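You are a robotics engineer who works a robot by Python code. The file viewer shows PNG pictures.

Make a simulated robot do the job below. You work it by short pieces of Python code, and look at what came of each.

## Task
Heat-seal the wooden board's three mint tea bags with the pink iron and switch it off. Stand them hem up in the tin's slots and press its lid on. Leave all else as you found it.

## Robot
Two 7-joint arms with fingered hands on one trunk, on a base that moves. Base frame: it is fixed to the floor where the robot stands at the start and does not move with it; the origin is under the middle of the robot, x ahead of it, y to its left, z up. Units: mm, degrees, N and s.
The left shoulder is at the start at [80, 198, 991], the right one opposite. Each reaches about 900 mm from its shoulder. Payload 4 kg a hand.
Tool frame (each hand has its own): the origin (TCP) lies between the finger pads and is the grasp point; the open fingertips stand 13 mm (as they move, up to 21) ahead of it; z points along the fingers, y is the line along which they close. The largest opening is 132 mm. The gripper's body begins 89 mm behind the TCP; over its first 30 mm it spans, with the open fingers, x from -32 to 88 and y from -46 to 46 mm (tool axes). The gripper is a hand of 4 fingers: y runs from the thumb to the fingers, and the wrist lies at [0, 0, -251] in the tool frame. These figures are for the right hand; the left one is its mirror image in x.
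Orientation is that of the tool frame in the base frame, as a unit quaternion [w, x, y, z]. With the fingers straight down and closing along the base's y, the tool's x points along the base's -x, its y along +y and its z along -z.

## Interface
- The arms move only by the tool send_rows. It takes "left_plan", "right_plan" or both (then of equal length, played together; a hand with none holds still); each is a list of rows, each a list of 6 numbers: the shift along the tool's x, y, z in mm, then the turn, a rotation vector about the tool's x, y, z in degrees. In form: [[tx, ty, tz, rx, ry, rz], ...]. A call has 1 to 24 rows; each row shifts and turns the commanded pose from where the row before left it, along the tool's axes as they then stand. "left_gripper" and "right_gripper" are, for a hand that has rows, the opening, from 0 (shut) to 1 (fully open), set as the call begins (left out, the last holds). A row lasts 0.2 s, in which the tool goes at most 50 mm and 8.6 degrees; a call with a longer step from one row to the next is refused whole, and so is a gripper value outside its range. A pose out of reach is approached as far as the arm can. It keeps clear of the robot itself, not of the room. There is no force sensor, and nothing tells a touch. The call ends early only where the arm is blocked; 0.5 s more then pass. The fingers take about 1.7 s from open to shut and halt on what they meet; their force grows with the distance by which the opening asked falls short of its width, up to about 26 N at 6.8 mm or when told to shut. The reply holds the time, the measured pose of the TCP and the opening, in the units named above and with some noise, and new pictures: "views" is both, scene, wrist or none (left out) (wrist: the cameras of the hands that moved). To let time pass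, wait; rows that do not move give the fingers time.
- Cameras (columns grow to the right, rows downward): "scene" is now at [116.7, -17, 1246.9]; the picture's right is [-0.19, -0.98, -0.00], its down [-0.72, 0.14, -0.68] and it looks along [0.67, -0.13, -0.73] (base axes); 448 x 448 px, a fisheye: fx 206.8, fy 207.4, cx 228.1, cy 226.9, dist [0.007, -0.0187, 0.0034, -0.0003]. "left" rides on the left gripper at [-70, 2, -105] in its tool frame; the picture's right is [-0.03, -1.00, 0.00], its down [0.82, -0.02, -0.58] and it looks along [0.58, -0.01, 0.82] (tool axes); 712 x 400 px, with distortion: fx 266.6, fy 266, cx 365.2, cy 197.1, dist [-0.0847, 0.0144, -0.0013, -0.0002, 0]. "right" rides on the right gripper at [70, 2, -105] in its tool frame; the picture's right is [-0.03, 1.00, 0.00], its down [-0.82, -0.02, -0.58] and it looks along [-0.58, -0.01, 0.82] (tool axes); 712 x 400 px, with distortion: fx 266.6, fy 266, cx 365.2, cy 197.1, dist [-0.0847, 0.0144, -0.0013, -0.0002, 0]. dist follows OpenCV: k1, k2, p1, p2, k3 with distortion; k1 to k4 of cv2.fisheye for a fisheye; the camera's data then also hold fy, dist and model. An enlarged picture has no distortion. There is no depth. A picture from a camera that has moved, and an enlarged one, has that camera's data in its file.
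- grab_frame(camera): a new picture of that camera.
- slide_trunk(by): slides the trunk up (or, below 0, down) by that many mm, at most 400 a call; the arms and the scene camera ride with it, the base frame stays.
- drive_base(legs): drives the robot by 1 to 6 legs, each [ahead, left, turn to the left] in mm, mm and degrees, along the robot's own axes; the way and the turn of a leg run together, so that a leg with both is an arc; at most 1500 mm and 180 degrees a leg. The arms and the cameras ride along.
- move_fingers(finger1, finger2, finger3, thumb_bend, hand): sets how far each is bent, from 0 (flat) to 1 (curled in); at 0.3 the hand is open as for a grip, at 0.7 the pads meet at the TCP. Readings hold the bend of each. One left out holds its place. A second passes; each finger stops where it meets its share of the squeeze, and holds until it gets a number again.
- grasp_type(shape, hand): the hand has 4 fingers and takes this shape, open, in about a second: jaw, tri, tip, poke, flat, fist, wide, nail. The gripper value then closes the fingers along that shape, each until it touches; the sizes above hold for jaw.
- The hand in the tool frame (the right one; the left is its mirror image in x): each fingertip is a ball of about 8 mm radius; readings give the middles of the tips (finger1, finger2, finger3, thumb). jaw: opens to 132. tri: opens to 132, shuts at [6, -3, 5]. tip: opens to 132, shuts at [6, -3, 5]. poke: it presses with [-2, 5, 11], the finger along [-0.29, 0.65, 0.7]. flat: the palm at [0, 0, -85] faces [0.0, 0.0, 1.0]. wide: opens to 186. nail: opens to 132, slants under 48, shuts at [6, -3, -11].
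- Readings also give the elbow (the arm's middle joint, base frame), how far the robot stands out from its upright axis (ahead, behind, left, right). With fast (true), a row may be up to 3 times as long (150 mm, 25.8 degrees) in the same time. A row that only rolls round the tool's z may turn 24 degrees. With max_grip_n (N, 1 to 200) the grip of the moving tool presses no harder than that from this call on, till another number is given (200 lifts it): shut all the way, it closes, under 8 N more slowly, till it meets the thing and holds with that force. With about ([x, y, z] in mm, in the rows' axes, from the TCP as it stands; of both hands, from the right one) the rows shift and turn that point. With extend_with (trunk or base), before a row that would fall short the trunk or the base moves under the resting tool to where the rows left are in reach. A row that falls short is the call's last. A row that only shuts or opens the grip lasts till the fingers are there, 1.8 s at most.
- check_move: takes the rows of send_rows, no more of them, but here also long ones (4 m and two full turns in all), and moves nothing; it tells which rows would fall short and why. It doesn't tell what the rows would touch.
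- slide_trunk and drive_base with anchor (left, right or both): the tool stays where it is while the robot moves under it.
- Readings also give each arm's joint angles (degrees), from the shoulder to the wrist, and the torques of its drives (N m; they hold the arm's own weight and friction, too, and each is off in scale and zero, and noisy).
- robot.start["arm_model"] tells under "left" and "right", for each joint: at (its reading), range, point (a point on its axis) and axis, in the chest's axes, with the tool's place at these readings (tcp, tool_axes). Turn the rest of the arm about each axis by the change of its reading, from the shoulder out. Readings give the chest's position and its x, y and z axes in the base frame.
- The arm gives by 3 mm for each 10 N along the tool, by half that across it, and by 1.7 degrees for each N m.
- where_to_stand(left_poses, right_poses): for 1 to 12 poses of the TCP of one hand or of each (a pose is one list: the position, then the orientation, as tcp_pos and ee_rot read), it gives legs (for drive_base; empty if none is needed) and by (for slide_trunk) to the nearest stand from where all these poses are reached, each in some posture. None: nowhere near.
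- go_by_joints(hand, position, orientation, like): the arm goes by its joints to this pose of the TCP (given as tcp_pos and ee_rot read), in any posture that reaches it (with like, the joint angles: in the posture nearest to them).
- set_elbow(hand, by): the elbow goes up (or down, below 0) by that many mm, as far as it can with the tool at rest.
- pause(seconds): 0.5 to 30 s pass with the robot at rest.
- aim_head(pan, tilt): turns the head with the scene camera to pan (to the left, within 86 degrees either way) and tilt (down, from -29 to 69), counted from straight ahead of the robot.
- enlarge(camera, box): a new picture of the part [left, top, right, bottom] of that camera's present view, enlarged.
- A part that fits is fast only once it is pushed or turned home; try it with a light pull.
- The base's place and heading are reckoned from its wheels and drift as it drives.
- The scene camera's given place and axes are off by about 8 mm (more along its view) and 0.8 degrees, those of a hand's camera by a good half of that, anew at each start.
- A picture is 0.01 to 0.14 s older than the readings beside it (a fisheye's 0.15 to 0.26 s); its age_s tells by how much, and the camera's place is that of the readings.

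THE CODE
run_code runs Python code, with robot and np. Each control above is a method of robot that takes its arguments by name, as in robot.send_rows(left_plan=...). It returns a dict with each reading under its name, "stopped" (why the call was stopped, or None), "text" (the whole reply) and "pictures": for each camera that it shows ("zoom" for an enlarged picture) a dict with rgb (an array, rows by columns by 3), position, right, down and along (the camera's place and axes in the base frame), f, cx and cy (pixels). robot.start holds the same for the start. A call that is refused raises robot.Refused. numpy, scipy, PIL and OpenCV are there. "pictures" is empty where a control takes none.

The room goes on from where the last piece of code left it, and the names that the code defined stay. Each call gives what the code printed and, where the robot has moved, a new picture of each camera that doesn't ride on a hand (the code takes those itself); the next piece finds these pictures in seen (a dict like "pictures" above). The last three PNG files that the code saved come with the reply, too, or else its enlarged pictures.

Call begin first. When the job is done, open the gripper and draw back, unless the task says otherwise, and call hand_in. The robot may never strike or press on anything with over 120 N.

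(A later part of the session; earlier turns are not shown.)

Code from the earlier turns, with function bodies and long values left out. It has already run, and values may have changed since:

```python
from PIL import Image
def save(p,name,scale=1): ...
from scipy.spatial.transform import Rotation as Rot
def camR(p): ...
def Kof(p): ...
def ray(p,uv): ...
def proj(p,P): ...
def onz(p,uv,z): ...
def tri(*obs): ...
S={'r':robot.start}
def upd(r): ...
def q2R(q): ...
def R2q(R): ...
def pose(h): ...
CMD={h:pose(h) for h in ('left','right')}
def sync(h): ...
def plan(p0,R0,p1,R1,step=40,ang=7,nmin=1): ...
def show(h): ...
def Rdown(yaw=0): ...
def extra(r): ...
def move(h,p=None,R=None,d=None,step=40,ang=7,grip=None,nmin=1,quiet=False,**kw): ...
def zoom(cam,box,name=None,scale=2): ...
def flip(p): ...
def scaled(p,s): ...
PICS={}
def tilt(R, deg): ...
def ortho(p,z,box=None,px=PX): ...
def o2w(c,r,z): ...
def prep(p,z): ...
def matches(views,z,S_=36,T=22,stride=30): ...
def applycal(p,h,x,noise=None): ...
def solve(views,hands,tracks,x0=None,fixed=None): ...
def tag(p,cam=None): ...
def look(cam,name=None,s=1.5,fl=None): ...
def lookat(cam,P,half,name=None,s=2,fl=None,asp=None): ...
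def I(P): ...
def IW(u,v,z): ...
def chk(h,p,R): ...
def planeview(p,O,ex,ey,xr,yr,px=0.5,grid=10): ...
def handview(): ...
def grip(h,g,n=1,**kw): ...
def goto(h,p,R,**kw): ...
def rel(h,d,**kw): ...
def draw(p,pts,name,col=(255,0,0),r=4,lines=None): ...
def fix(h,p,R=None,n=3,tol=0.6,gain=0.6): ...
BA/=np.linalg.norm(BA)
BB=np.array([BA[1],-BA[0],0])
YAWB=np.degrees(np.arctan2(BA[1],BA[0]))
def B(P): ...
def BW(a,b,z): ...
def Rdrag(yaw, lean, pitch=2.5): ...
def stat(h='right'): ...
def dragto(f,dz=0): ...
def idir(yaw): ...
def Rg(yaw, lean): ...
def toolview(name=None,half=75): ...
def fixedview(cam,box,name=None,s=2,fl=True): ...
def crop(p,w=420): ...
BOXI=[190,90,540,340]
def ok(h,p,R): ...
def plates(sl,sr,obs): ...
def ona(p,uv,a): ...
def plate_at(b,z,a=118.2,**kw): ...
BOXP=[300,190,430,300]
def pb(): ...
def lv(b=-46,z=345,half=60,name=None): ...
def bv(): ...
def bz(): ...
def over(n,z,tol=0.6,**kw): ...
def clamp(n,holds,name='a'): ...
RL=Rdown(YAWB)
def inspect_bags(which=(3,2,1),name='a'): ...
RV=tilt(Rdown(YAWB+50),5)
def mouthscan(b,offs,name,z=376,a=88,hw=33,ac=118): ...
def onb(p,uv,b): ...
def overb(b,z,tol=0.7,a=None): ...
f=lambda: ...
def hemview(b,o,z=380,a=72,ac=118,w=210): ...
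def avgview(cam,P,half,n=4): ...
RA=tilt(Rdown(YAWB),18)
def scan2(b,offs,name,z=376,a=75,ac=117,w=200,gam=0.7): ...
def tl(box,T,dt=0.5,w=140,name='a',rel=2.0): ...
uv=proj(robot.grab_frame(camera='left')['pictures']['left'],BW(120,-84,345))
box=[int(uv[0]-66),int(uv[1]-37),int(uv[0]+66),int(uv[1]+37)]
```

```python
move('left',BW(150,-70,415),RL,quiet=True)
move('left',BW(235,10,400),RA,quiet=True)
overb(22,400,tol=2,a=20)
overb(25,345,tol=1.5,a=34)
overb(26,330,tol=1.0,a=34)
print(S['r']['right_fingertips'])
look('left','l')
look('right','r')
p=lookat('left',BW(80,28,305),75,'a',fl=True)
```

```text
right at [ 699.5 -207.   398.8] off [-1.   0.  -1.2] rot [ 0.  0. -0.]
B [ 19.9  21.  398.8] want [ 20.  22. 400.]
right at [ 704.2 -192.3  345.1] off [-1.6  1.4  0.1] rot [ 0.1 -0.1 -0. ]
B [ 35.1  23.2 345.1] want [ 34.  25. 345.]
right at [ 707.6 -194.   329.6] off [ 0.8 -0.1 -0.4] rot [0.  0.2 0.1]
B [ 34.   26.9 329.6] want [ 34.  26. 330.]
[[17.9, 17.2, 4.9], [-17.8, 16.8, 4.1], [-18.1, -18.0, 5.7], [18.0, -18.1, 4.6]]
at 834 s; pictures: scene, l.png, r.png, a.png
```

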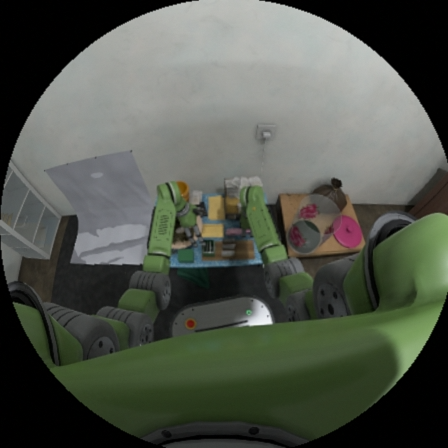

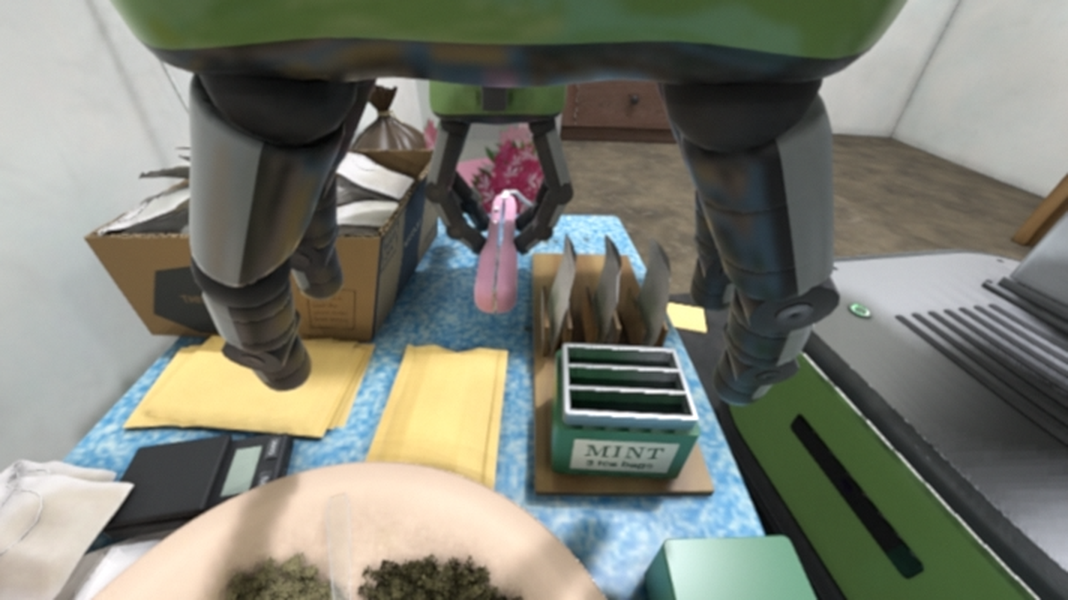

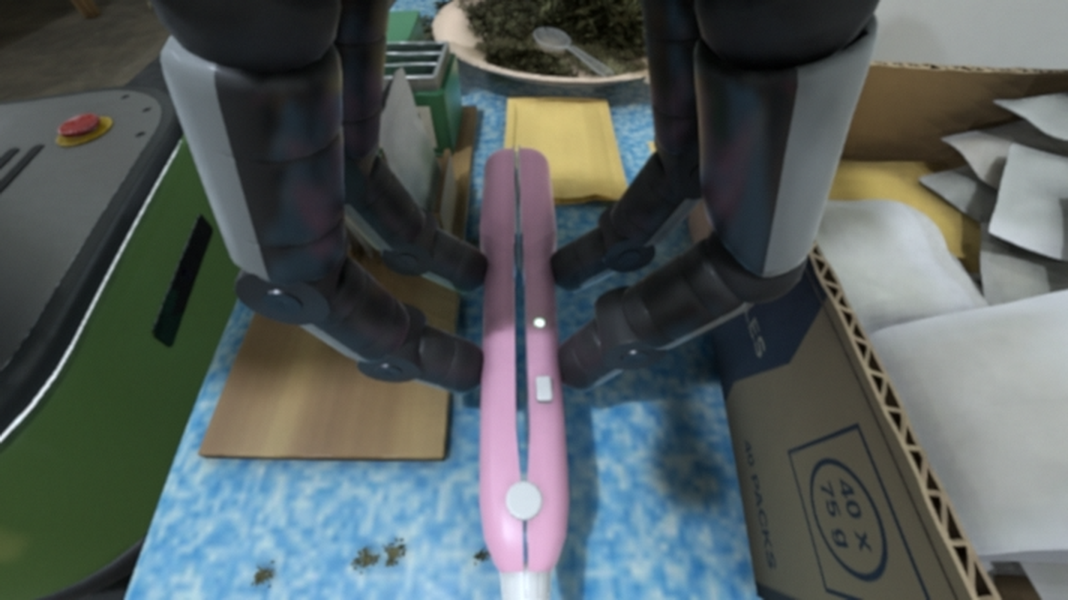

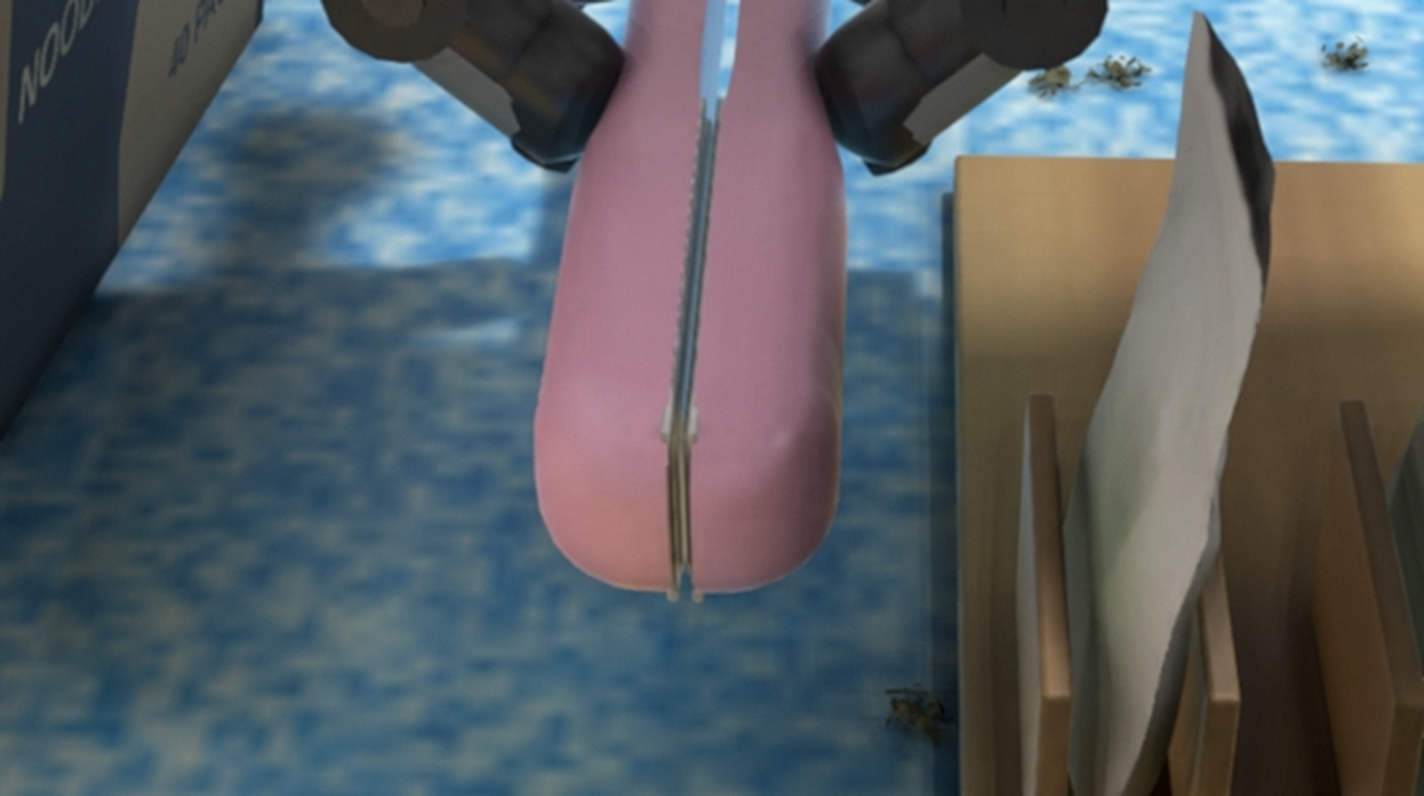

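```python
overb(29,312,tol=1.0,a=34)
i0=fixedview('right',BOXI)
overb(31,303,tol=0.8,a=34)
i1=fixedview('right',BOXI)
overb(31.5,299.5,tol=0.8,a=34)
i2=fixedview('right',BOXI)
stat()
Image.fromarray(np.hstack([crop(i,460) for i in (i0,i1,i2)])).save('a.png')
p=lookat('left',BW(70,35,300),85,'b',fl=True)
```

```text
right at [ 710.1 -194.4  311.9] off [ 0.4 -0.  -0.1] rot [ 0.  0. -0.]
B [ 34.1  29.4 311.9] want [ 34.  29. 312.]
right at [ 710.6 -194.3  303.5] off [-1.1  0.4  0.5] rot [-0.  -0.2 -0.2]
B [ 34.2  29.9 303.5] want [ 34.  31. 303.]
right at [ 711.8 -195.5  300.2] off [-0.4 -0.7  0.7] rot [ 0.  0. -0.]
B [ 33.3  31.2 300.2] want [ 34.   31.5 299.5]
pos [ 711.8 -195.5  300.2] err [-0.7  1.9 -1.2] tips [[18.1, 17.6, 4.8], [-18.4, 17.8, 4.1], [-18.5, -18.3, 4.6], [18.0, -18.1, 4.6]] tq [0.45, 10.46, 9.67, 5.25, -0.35, -0.09, -0.02] open 23.2
at 841 s; pictures: scene, a.png, b.png
```

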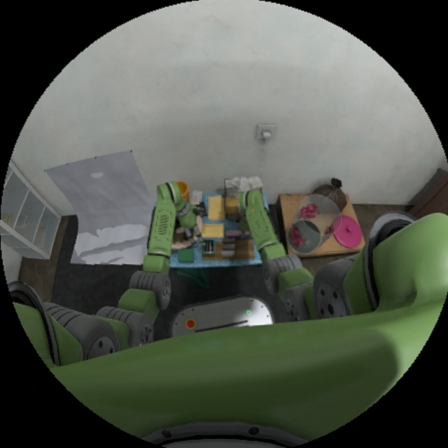

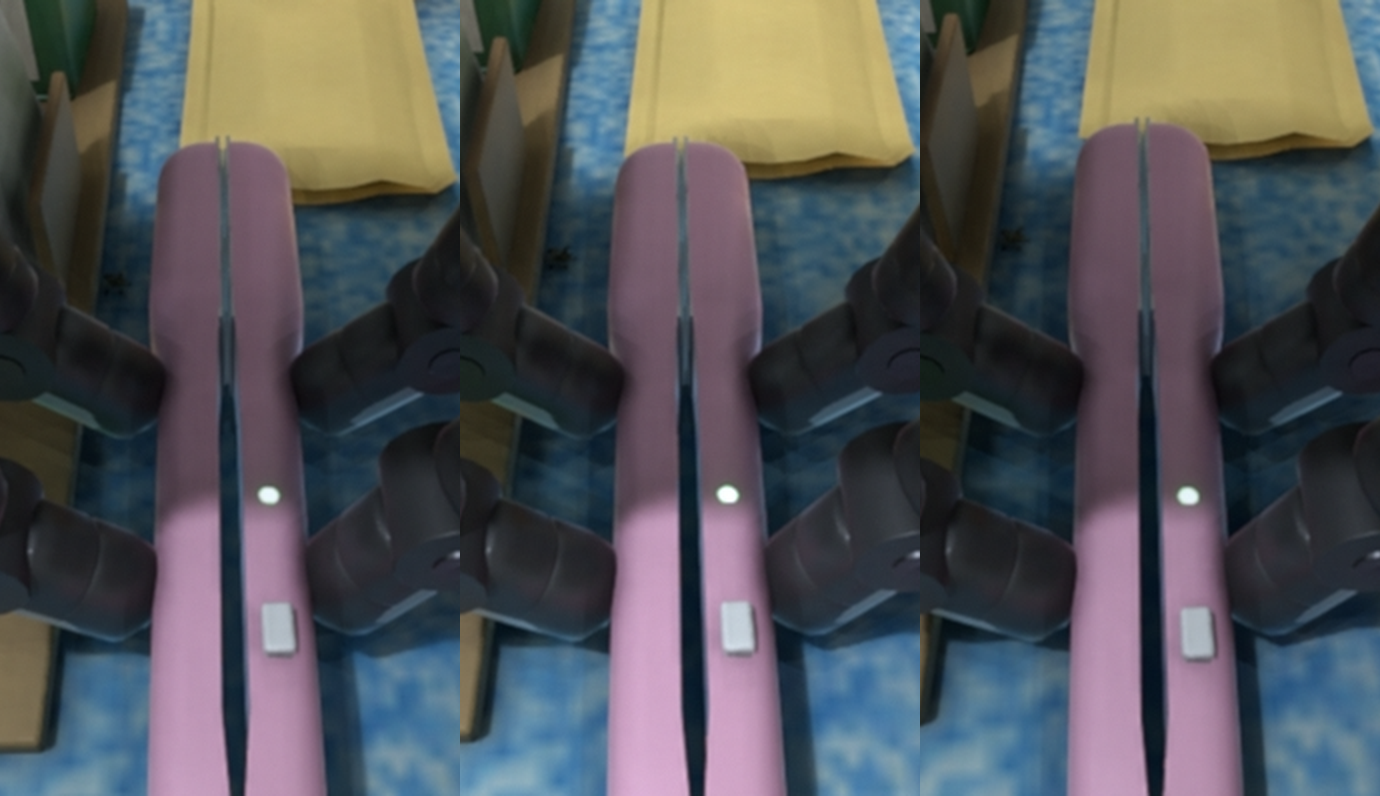

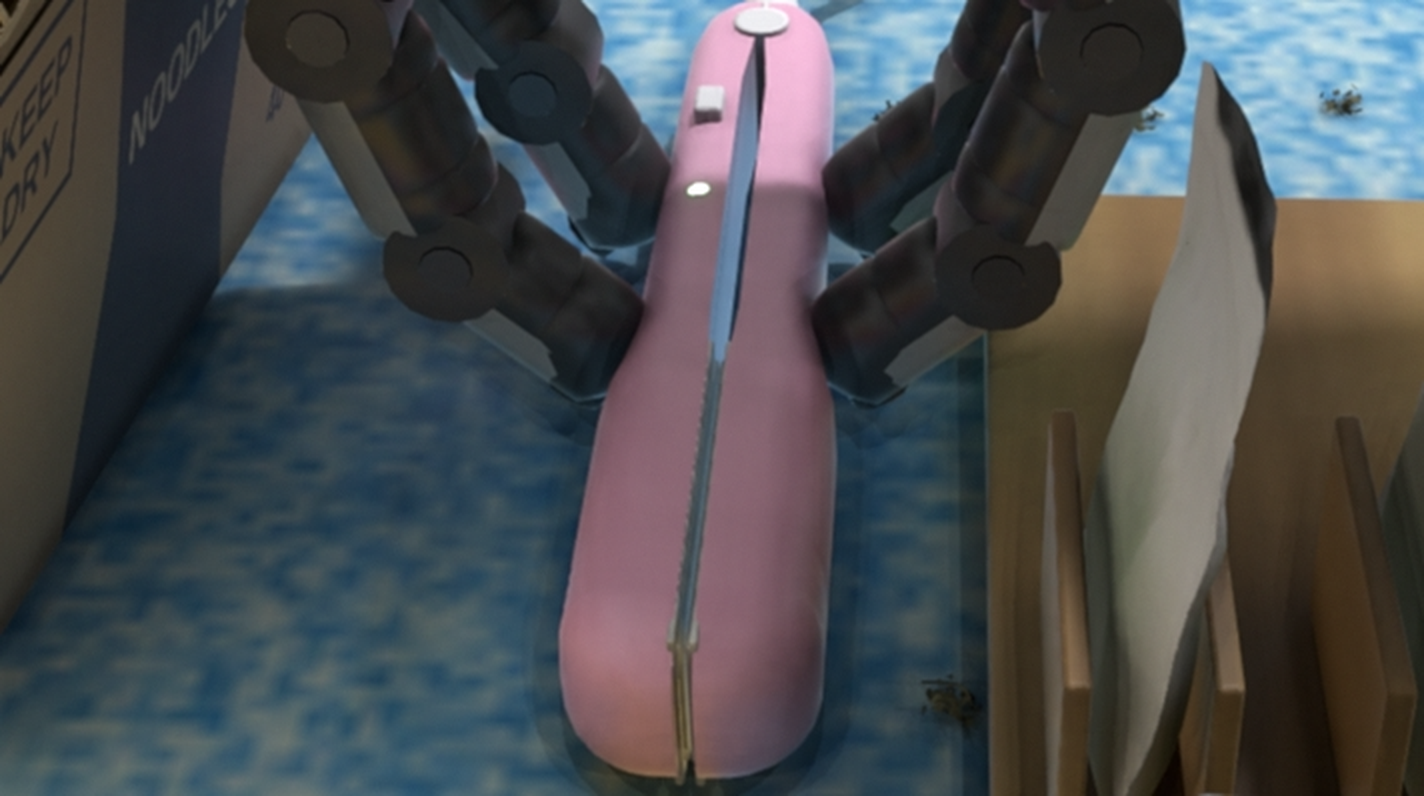

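```python
move('right',d=[0,0,-2.0],quiet=True);stat()
i0=fixedview('right',BOXI)
r=grip('right',0.0,max_grip_n=3);upd(robot.pause(seconds=1.0))
i1=fixedview('right',BOXI)
r=grip('right',33/132,n=3)
i2=fixedview('right',BOXI)
stat()
Image.fromarray(np.hstack([crop(i,460) for i in (i0,i1,i2)])).save('a.png')
p=lookat('left',BW(70,35,300),85,'b',fl=True)
```

```text
pos [ 711.9 -195.5  299.6] err [-0.6  1.9  0.2] tips [[17.3, 16.5, 4.1], [-18.4, 17.8, 4.1], [-18.5, -18.3, 4.6], [18.0, -18.1, 4.6]] tq [0.05, 9.18, 8.65, 4.9, -0.05, -0.08, 0.03] open 23.2
open 24.0 bend [0.65, 0.64, 0.64, 0.63] [[19.0, 18.0, 4.9], [-18.3, 18.5, 4.1], [-18.5, -18.3, 4.6], [17.9, -17.4, 3.4]] []
open 32.2 bend [0.61, 0.61, 0.6, 0.6] [[18.8, 22.2, 4.6], [-18.3, 22.8, 4.4], [-18.2, -25.9, 4.5], [17.6, -22.7, 5.1]] []
pos [ 712.6 -194.5  295.9] err [ 0.1  2.9 -3.6] tips [[18.8, 22.2, 4.6], [-18.3, 22.8, 4.4], [-18.2, -25.9, 4.5], [17.6, -22.7, 5.1]] tq [-0.01, 10.76, 10.78, 5.98, -0.02, 0.07, -0.04] open 32.2
at 845 s; pictures: scene, a.png, b.png
```

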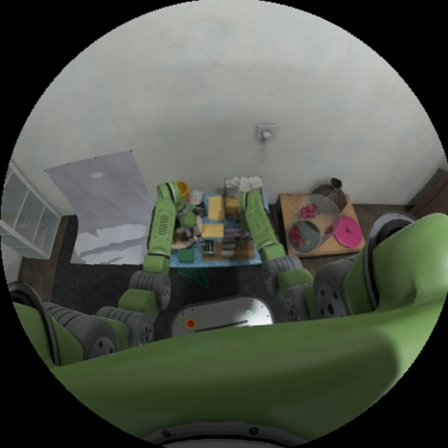

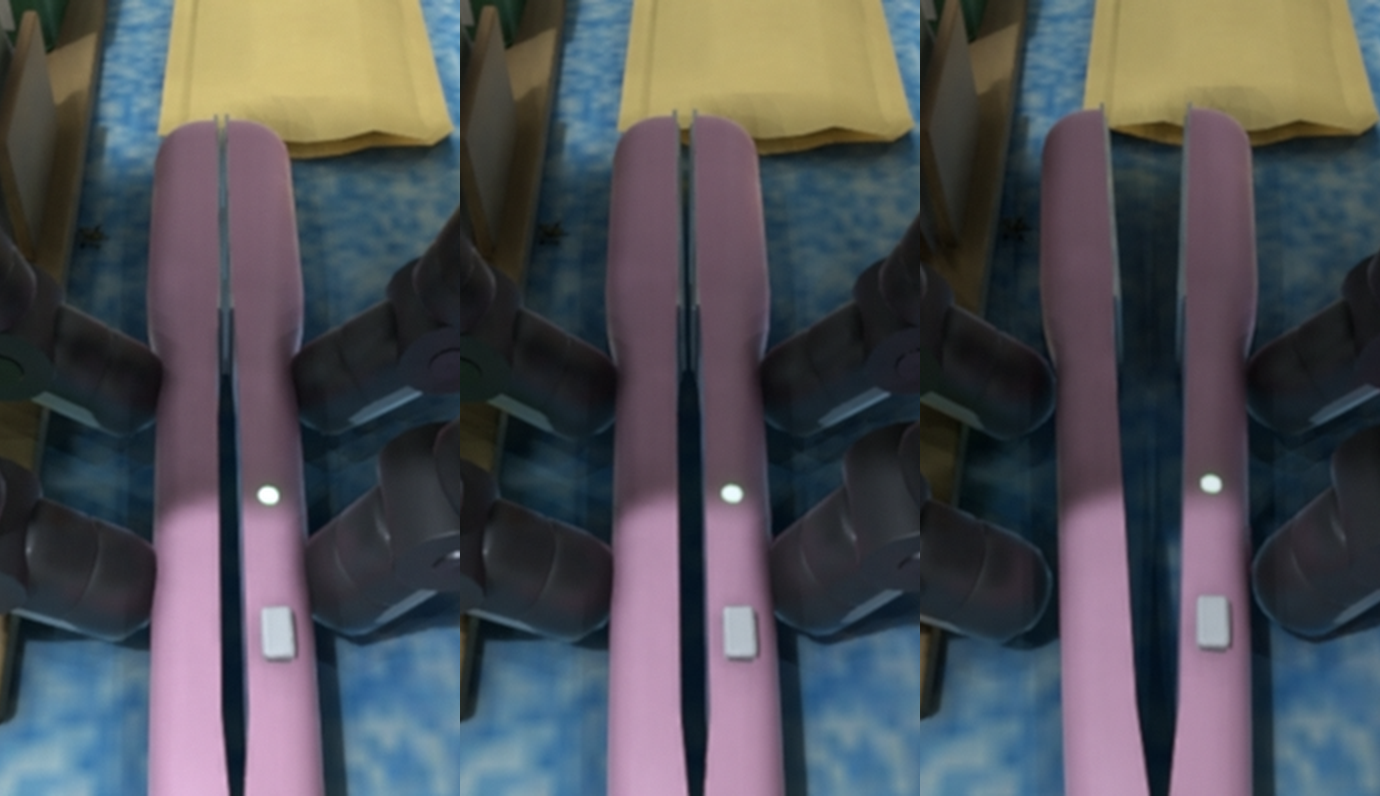

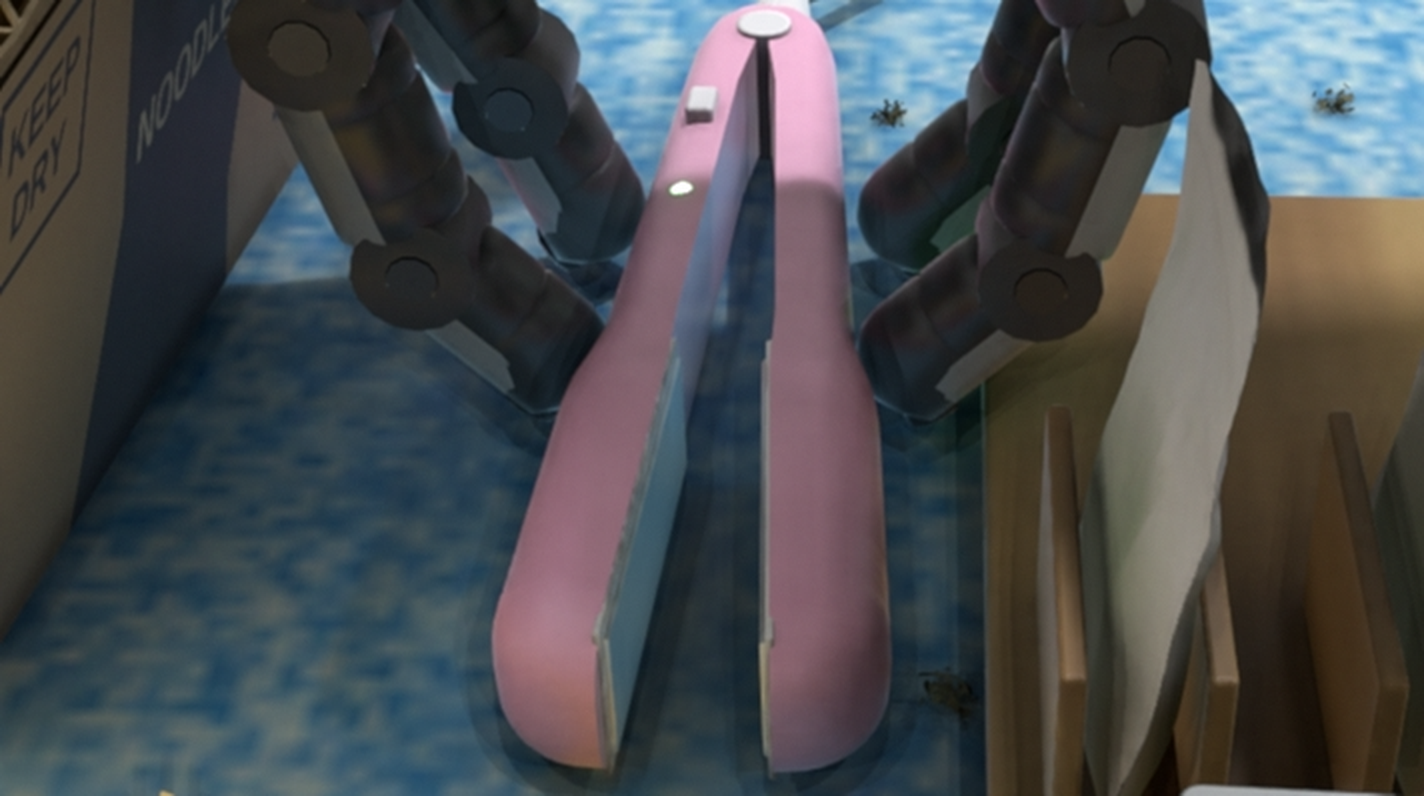

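```python
BB3=np.array([BB[0],BB[1],0.]);BA3=np.array([BA[0],BA[1],0.]);Z=np.array([0,0,1.])
for dz,db in [(7,-0.7),(9,-2.3),(18,-4),(70,-5)]:
    move('right',d=dz*Z+db*BB3,step=25,quiet=True)
r=grip('right',33/132,max_grip_n=200)
look('right','r')
pR=lookat('right',BW(30,32,298),75,'a')
pL=lookat('left',BW(40,32,298),80,'b',fl=True)
```

```text
open 32.7 bend [0.6, 0.6, 0.6, 0.6] [[18.3, 23.8, 4.9], [-18.7, 25.5, 5.3], [-18.2, -25.9, 4.5], [18.0, -24.1, 3.7]] []
at 848 s; pictures: scene, r.png, a.png, b.png
```

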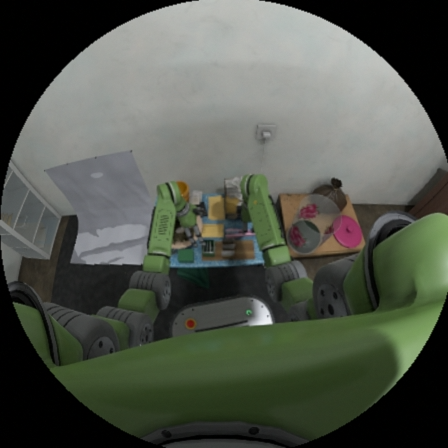

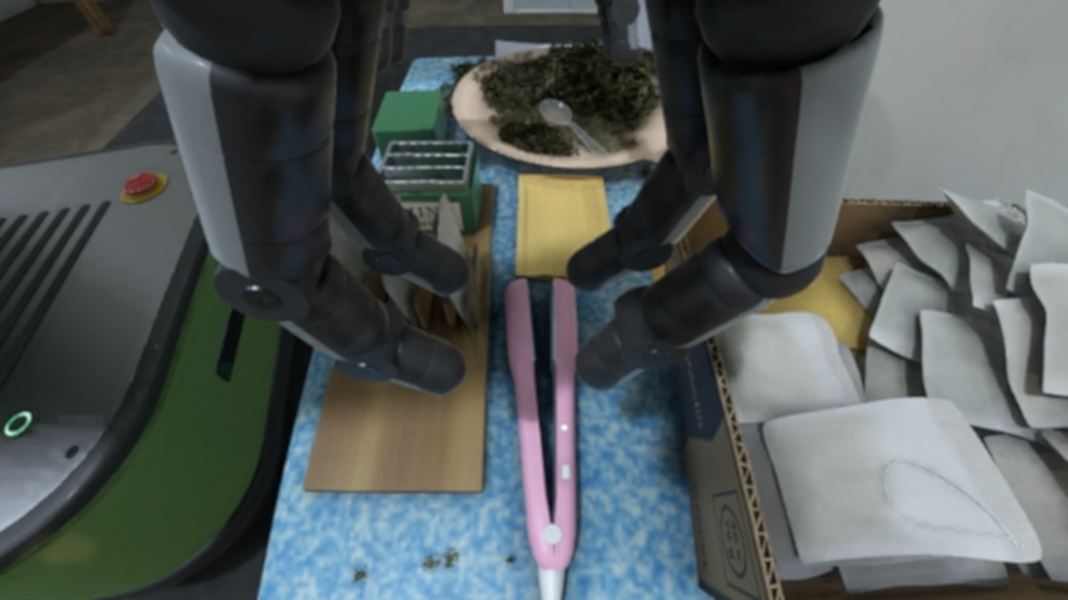

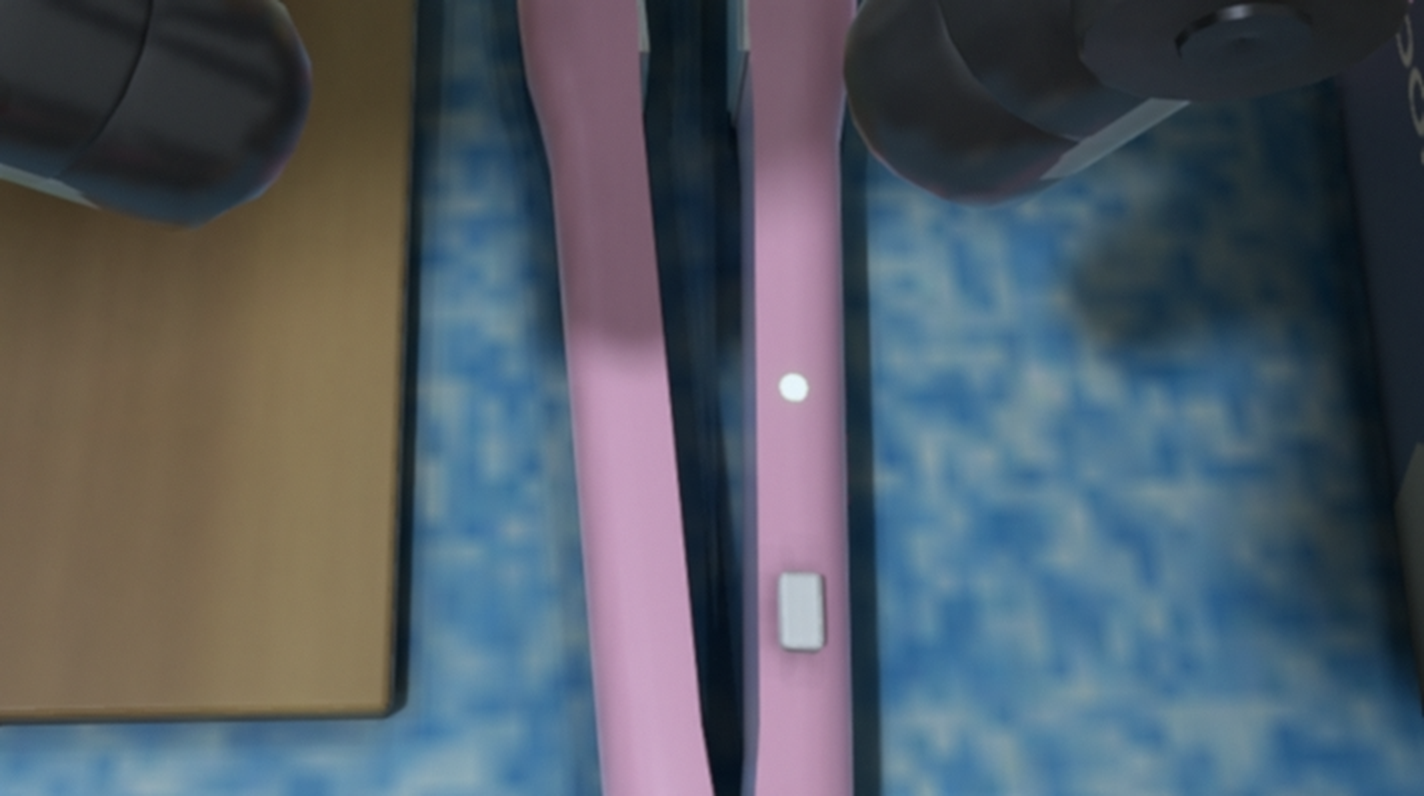

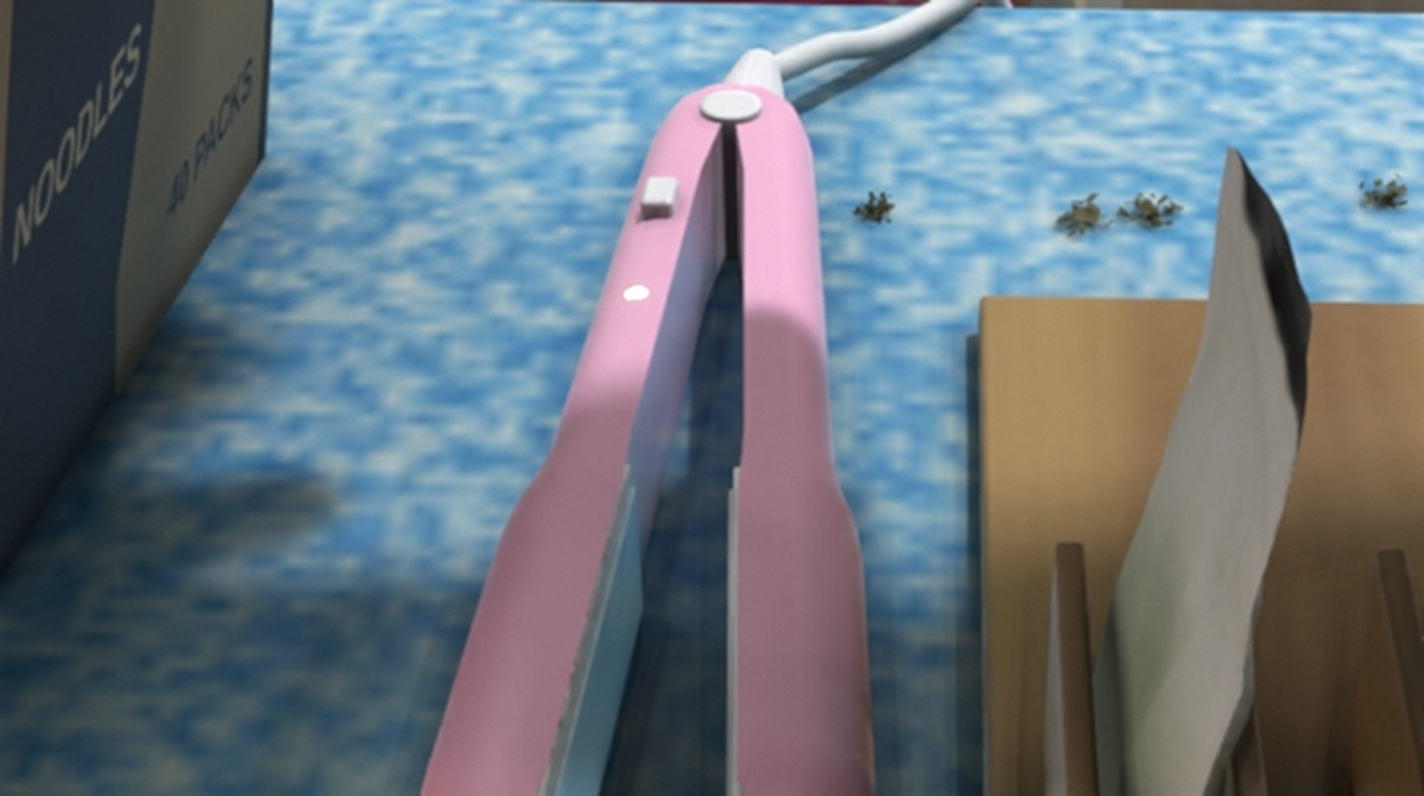

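```python
P,e=tri((pR,(801,611)),(pL,(661,186)))
print('switch',P,e,B(P))
P2,e2=tri((pR,(793,387)),(pL,(636,293)))
print('lamp',P2,e2,B(P2))
stat()
save(pR,'a.png'); save(pL,'b.png')
```

```text
switch [ 714.1 -225.9  304.1] [0.7 0.7] [  3.7  38.6 304.1]
lamp [ 719.2 -204.5  301.5] [0.6 0.6] [ 25.6  40.  301.5]
pos [ 698.3 -192.6  400.6] err [-2.4  2.8 -2.8] tips [[18.3, 23.8, 4.9], [-18.7, 25.5, 5.3], [-18.2, -25.9, 4.5], [18.0, -24.1, 3.7]] tq [0.42, 10.36, 11.24, 5.98, -0.07, 0.08, -0.01] open 32.7
at 848 s; pictures: a.png, b.png
```

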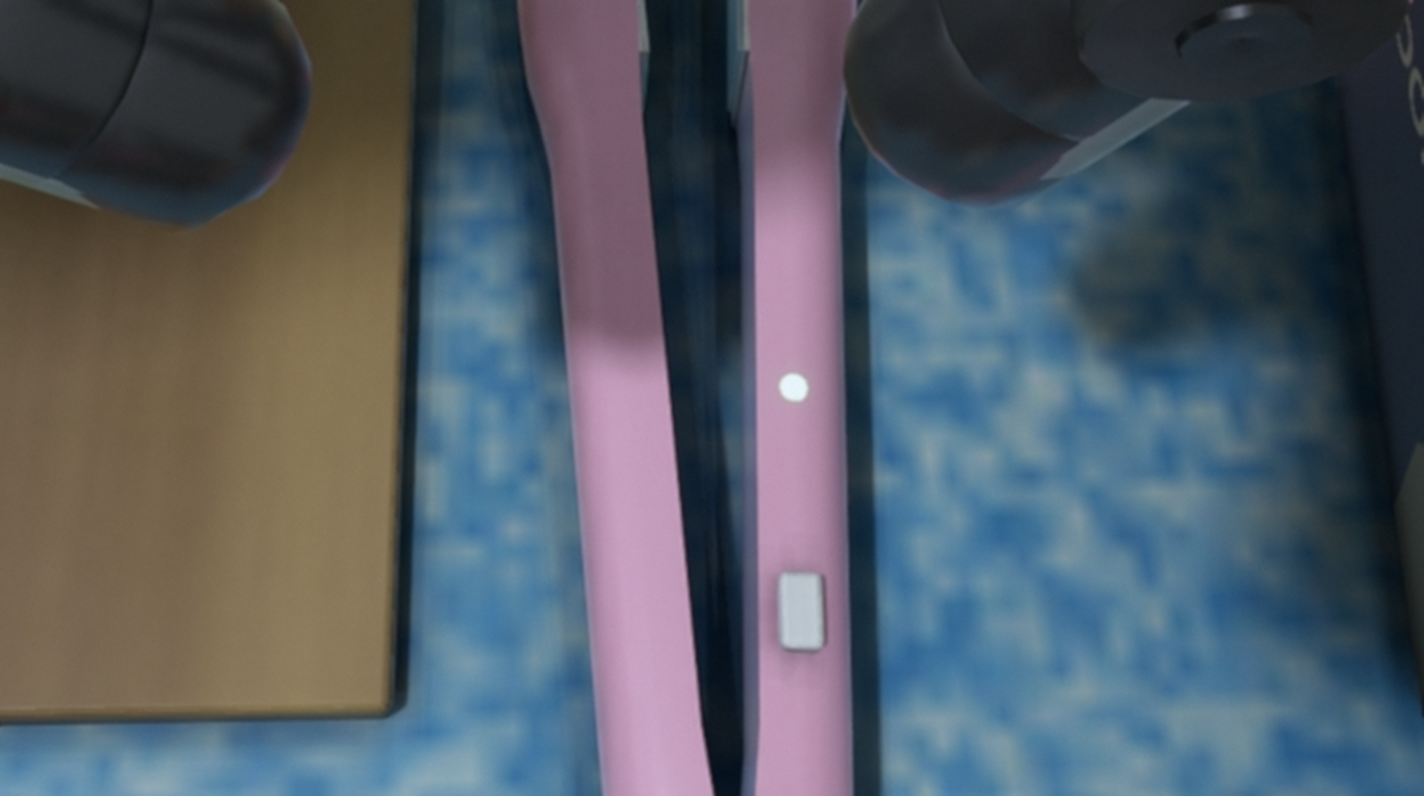

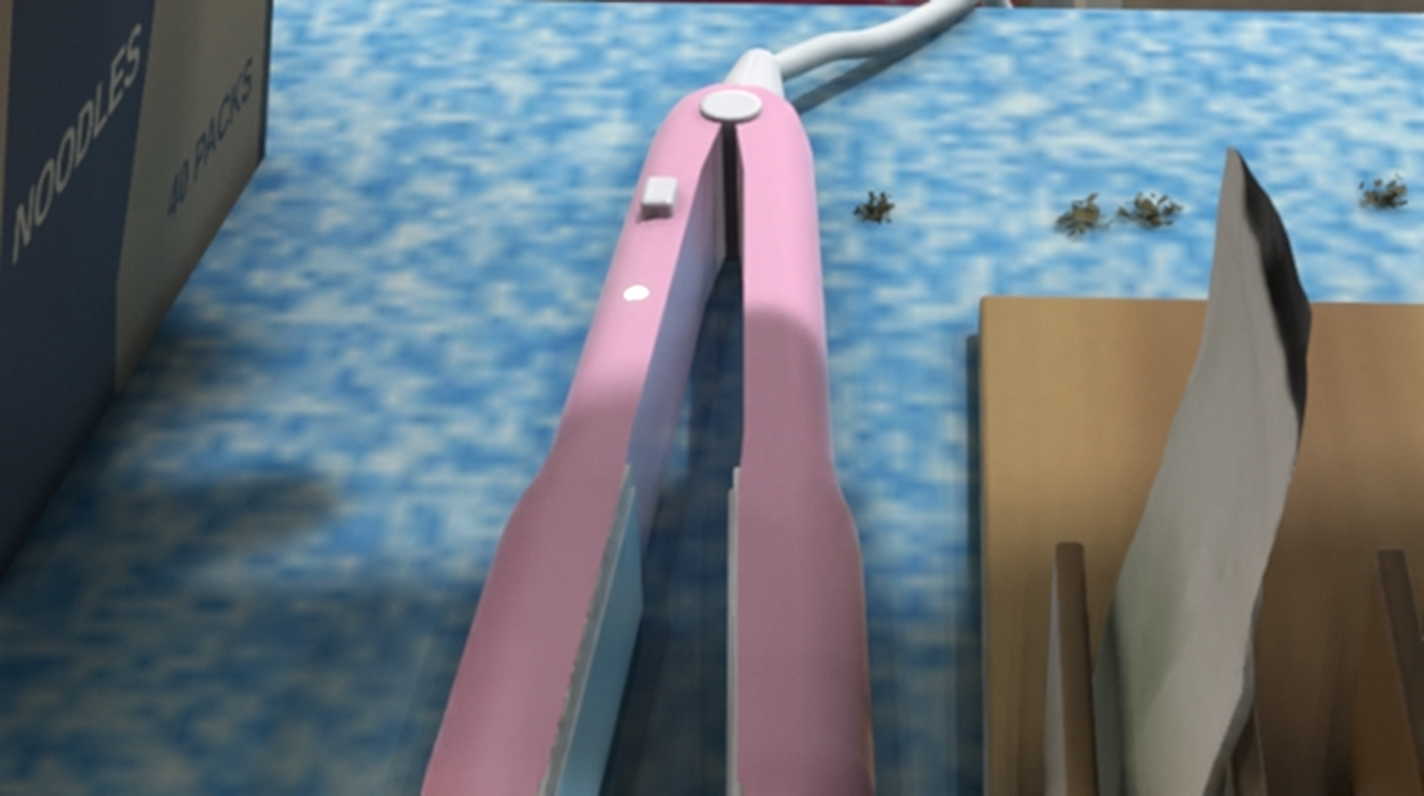

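```python
RE=Rdown(YAWB-90)
tips=np.array(S['r']['right_fingertips']);print(tips)
for sx in (6,-6):
  for sy in (5,-5):
    R=RE*Rot.from_euler('x',sx,degrees=True)*Rot.from_euler('y',sy,degrees=True)
    print(sx,sy,np.round(R.apply(tips)[:,2],1))
```

```text
[[ 18.3  23.8   4.9]
 [-18.7  25.5   5.3]
 [-18.2 -25.9   4.5]
 [ 18.  -24.1   3.7]]
6 5 [-5.8 -9.5 -3.3  0.4]
6 -5 [-8.9 -6.3 -0.2 -2.7]
-6 5 [-0.8 -4.2 -8.7 -4.6]
-6 -5 [-4.  -1.  -5.6 -7.7]
at 848 s; pictures: none, as the robot has not moved
```

```python
RT=RE*Rot.from_euler('x',-6,degrees=True)*Rot.from_euler('y',-5,degrees=True)
SW=BW(3.7,38.8,302.8)
def tipw(h='right',i=3):
    p,R=pose(h);return p+R.apply(np.array(S['r'][h+'_fingertips'])[i])
th=np.array(S['r']['right_fingertips'])[3]
def tcp_for(tipP): return np.array(tipP)-RT.apply(th)
t=tcp_for(SW+[0,0,9.5+70])
print(B(t),ok('right',t,RT))
move('right',t,RT)
t=tcp_for(SW+[0,0,9.5+25])
goto('right',t,RT)
print('thumb',B(tipw()))
pR=lookat('right',SW+[0,0,10],45,'a')
pL=lookat('left',SW+[0,0,20],70,'b',fl=True)
zoom('scene',[150,120,330,300],'c.png')
```

```text
[ 27.1  56.4 390. ] (True, 'every row is in reach')
["right joints allow a turn about the tool's z of: [110.0, -230.0]"]
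right t 850.8 pos [ 737.5 -203.7  386.5] err [ 1.9  2.1 -3.5] rot err [ 0.1 -0.  -0. ] open 32.7
right at [ 736.1 -205.2  346.3] off [0.5 0.6 1.3] rot [ 0.1 -0.  -0.4]
thumb [  4.5  39.1 338.5]
at 853 s; pictures: scene, a.png, b.png, c.png
```

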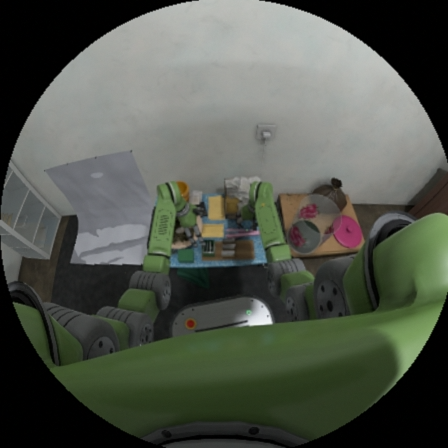

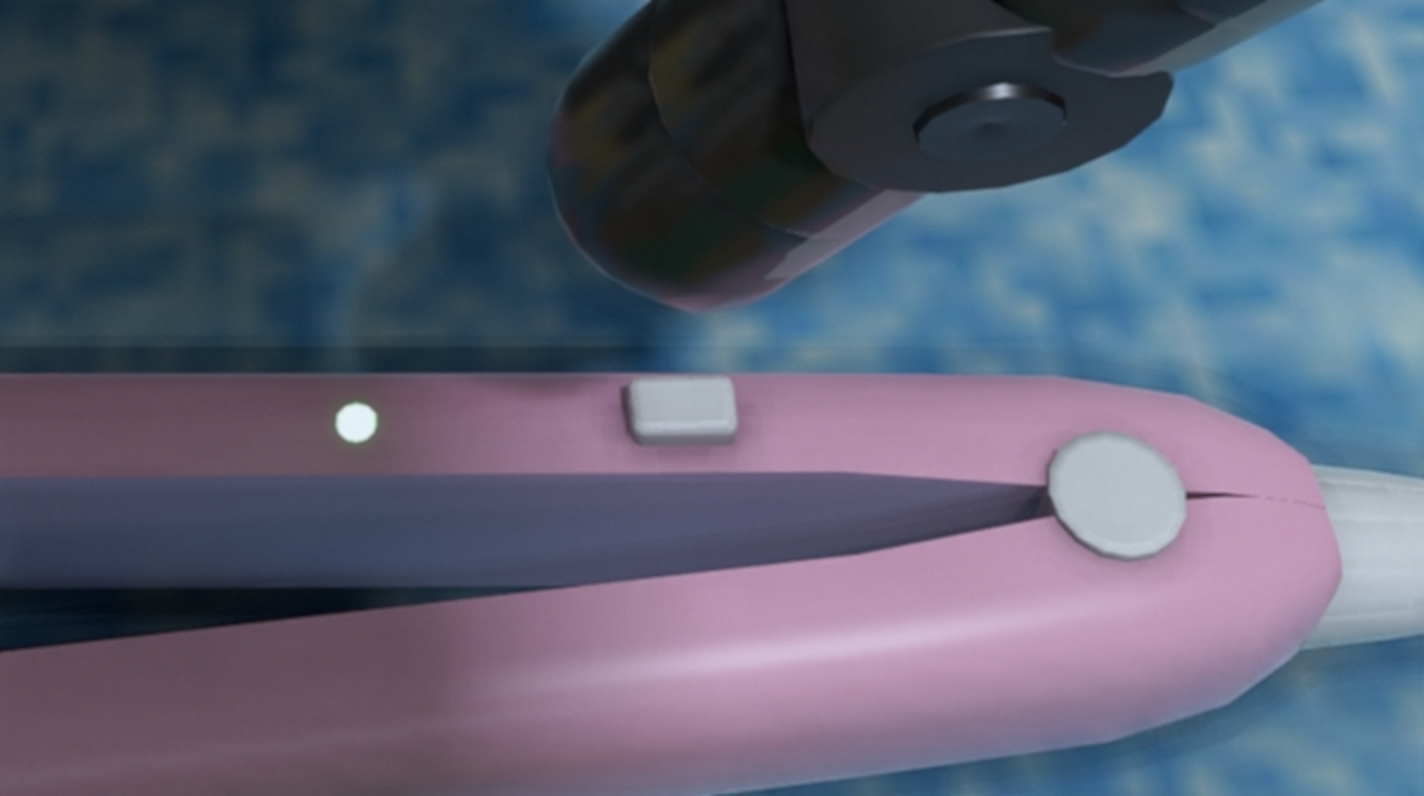

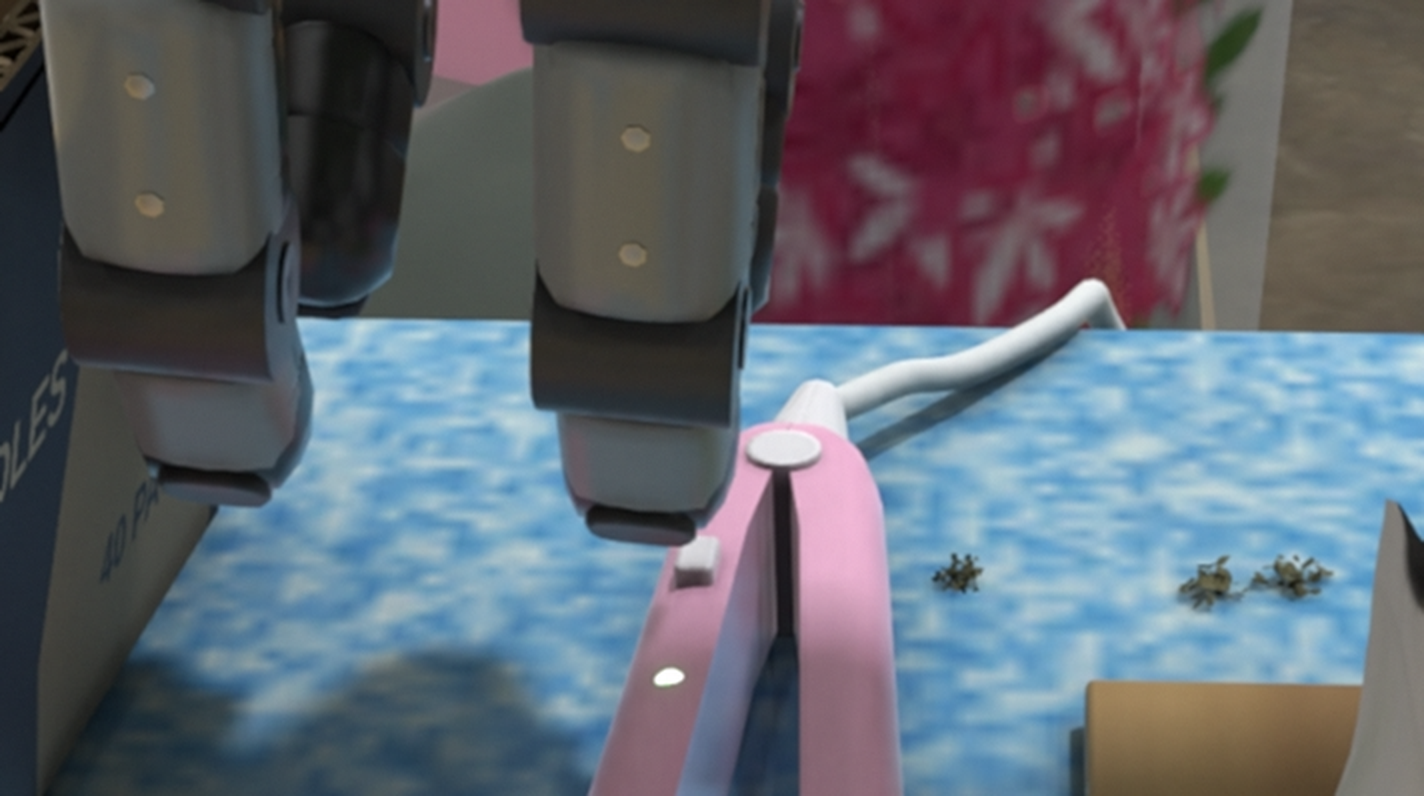

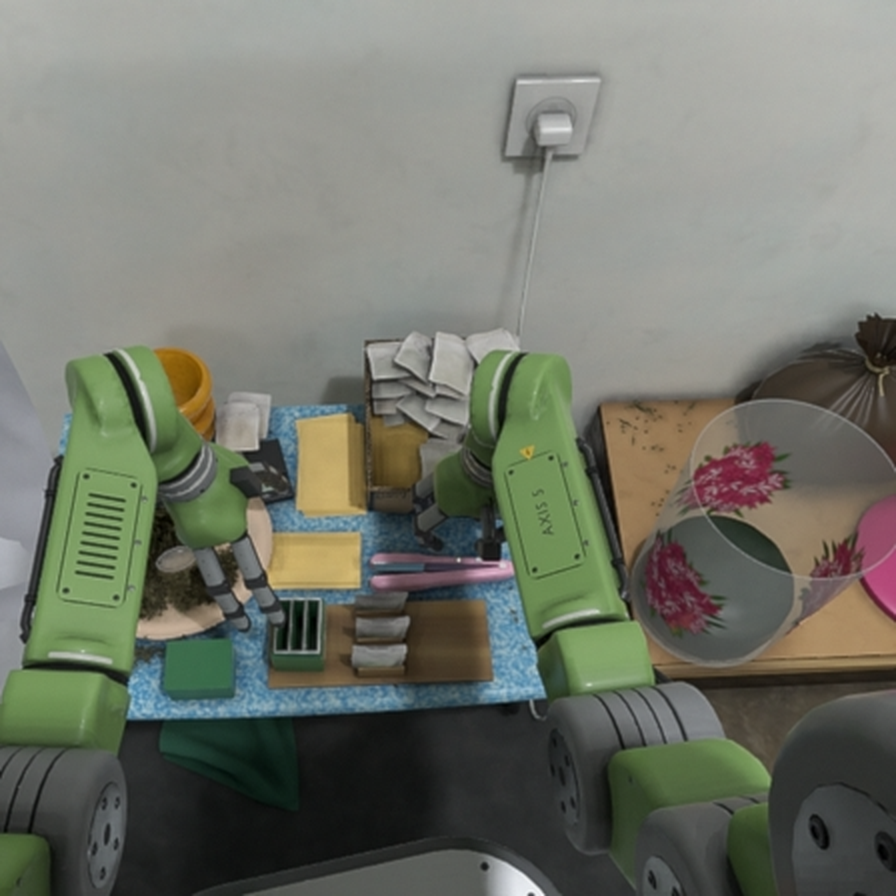

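```python
import os,time,glob
fs=sorted(glob.glob('*.png'),key=os.path.getmtime)
for f in fs: print(f,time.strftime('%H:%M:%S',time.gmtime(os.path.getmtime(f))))
print(list(PICS.keys()))
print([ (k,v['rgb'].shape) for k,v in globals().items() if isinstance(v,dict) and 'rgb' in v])
```

```text
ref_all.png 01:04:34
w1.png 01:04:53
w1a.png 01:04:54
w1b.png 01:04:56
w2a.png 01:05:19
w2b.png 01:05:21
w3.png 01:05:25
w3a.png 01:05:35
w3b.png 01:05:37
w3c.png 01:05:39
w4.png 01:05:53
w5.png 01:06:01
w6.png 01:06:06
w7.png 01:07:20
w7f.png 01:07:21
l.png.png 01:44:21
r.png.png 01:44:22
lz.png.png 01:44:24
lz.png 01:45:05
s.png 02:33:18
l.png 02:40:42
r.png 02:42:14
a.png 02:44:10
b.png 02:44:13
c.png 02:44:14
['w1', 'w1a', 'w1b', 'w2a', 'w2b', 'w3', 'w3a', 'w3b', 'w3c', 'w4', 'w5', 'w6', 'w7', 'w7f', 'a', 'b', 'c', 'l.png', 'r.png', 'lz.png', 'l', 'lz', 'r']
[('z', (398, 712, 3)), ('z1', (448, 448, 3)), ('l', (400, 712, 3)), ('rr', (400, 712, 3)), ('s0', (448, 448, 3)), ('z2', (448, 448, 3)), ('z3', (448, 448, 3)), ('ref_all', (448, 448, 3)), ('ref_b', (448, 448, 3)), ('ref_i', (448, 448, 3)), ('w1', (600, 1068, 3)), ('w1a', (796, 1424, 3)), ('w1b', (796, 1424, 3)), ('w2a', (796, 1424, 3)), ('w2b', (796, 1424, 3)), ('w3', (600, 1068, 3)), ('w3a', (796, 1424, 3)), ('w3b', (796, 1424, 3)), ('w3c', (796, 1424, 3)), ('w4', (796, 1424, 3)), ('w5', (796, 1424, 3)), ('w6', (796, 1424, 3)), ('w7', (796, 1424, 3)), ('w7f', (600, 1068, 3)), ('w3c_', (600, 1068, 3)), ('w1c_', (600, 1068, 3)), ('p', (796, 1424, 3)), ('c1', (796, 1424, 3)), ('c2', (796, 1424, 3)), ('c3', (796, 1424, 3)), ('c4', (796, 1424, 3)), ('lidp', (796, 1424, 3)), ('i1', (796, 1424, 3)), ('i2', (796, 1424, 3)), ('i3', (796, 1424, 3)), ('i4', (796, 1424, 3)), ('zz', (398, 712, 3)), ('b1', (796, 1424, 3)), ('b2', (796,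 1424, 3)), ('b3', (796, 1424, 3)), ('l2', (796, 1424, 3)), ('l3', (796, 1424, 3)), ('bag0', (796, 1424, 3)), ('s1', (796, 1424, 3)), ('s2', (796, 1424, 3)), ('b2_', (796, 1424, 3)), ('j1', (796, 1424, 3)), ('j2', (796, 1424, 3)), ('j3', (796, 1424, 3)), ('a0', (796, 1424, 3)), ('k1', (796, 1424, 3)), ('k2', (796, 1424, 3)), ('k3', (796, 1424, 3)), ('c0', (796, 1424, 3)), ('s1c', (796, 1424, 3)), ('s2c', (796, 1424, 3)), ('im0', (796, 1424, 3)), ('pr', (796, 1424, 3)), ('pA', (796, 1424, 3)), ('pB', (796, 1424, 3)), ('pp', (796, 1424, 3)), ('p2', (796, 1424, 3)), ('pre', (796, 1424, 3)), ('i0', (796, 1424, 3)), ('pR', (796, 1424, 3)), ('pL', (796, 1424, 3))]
at 853 s; pictures: none, as the robot has not moved
```

```python
from PIL import Image, ImageDraw
names=['w1a','w1b','w2a','w2b','w3a','w3b','w3c','w4','w5','w6','w7','b1','b2','b3','l2','l3','bag0','s1','s2','b2_','j1','a0','c0','s1c','s2c','im0','pre','pA','pB','pp']
W,H=356,199
sheet=Image.new('RGB',(W*5,H*6))
for i,n in enumerate(names):
    v=globals()[n]
    im=Image.fromarray(np.ascontiguousarray(v['rgb']).astype(np.uint8)).resize((W,H),Image.LANCZOS)
    ImageDraw.Draw(im).text((4,4),n,fill=(255,0,0))
    sheet.paste(im,((i%5)*W,(i//5)*H))
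sheet.save('a.png')
```

```text
at 853 s; pictures: a.png
```

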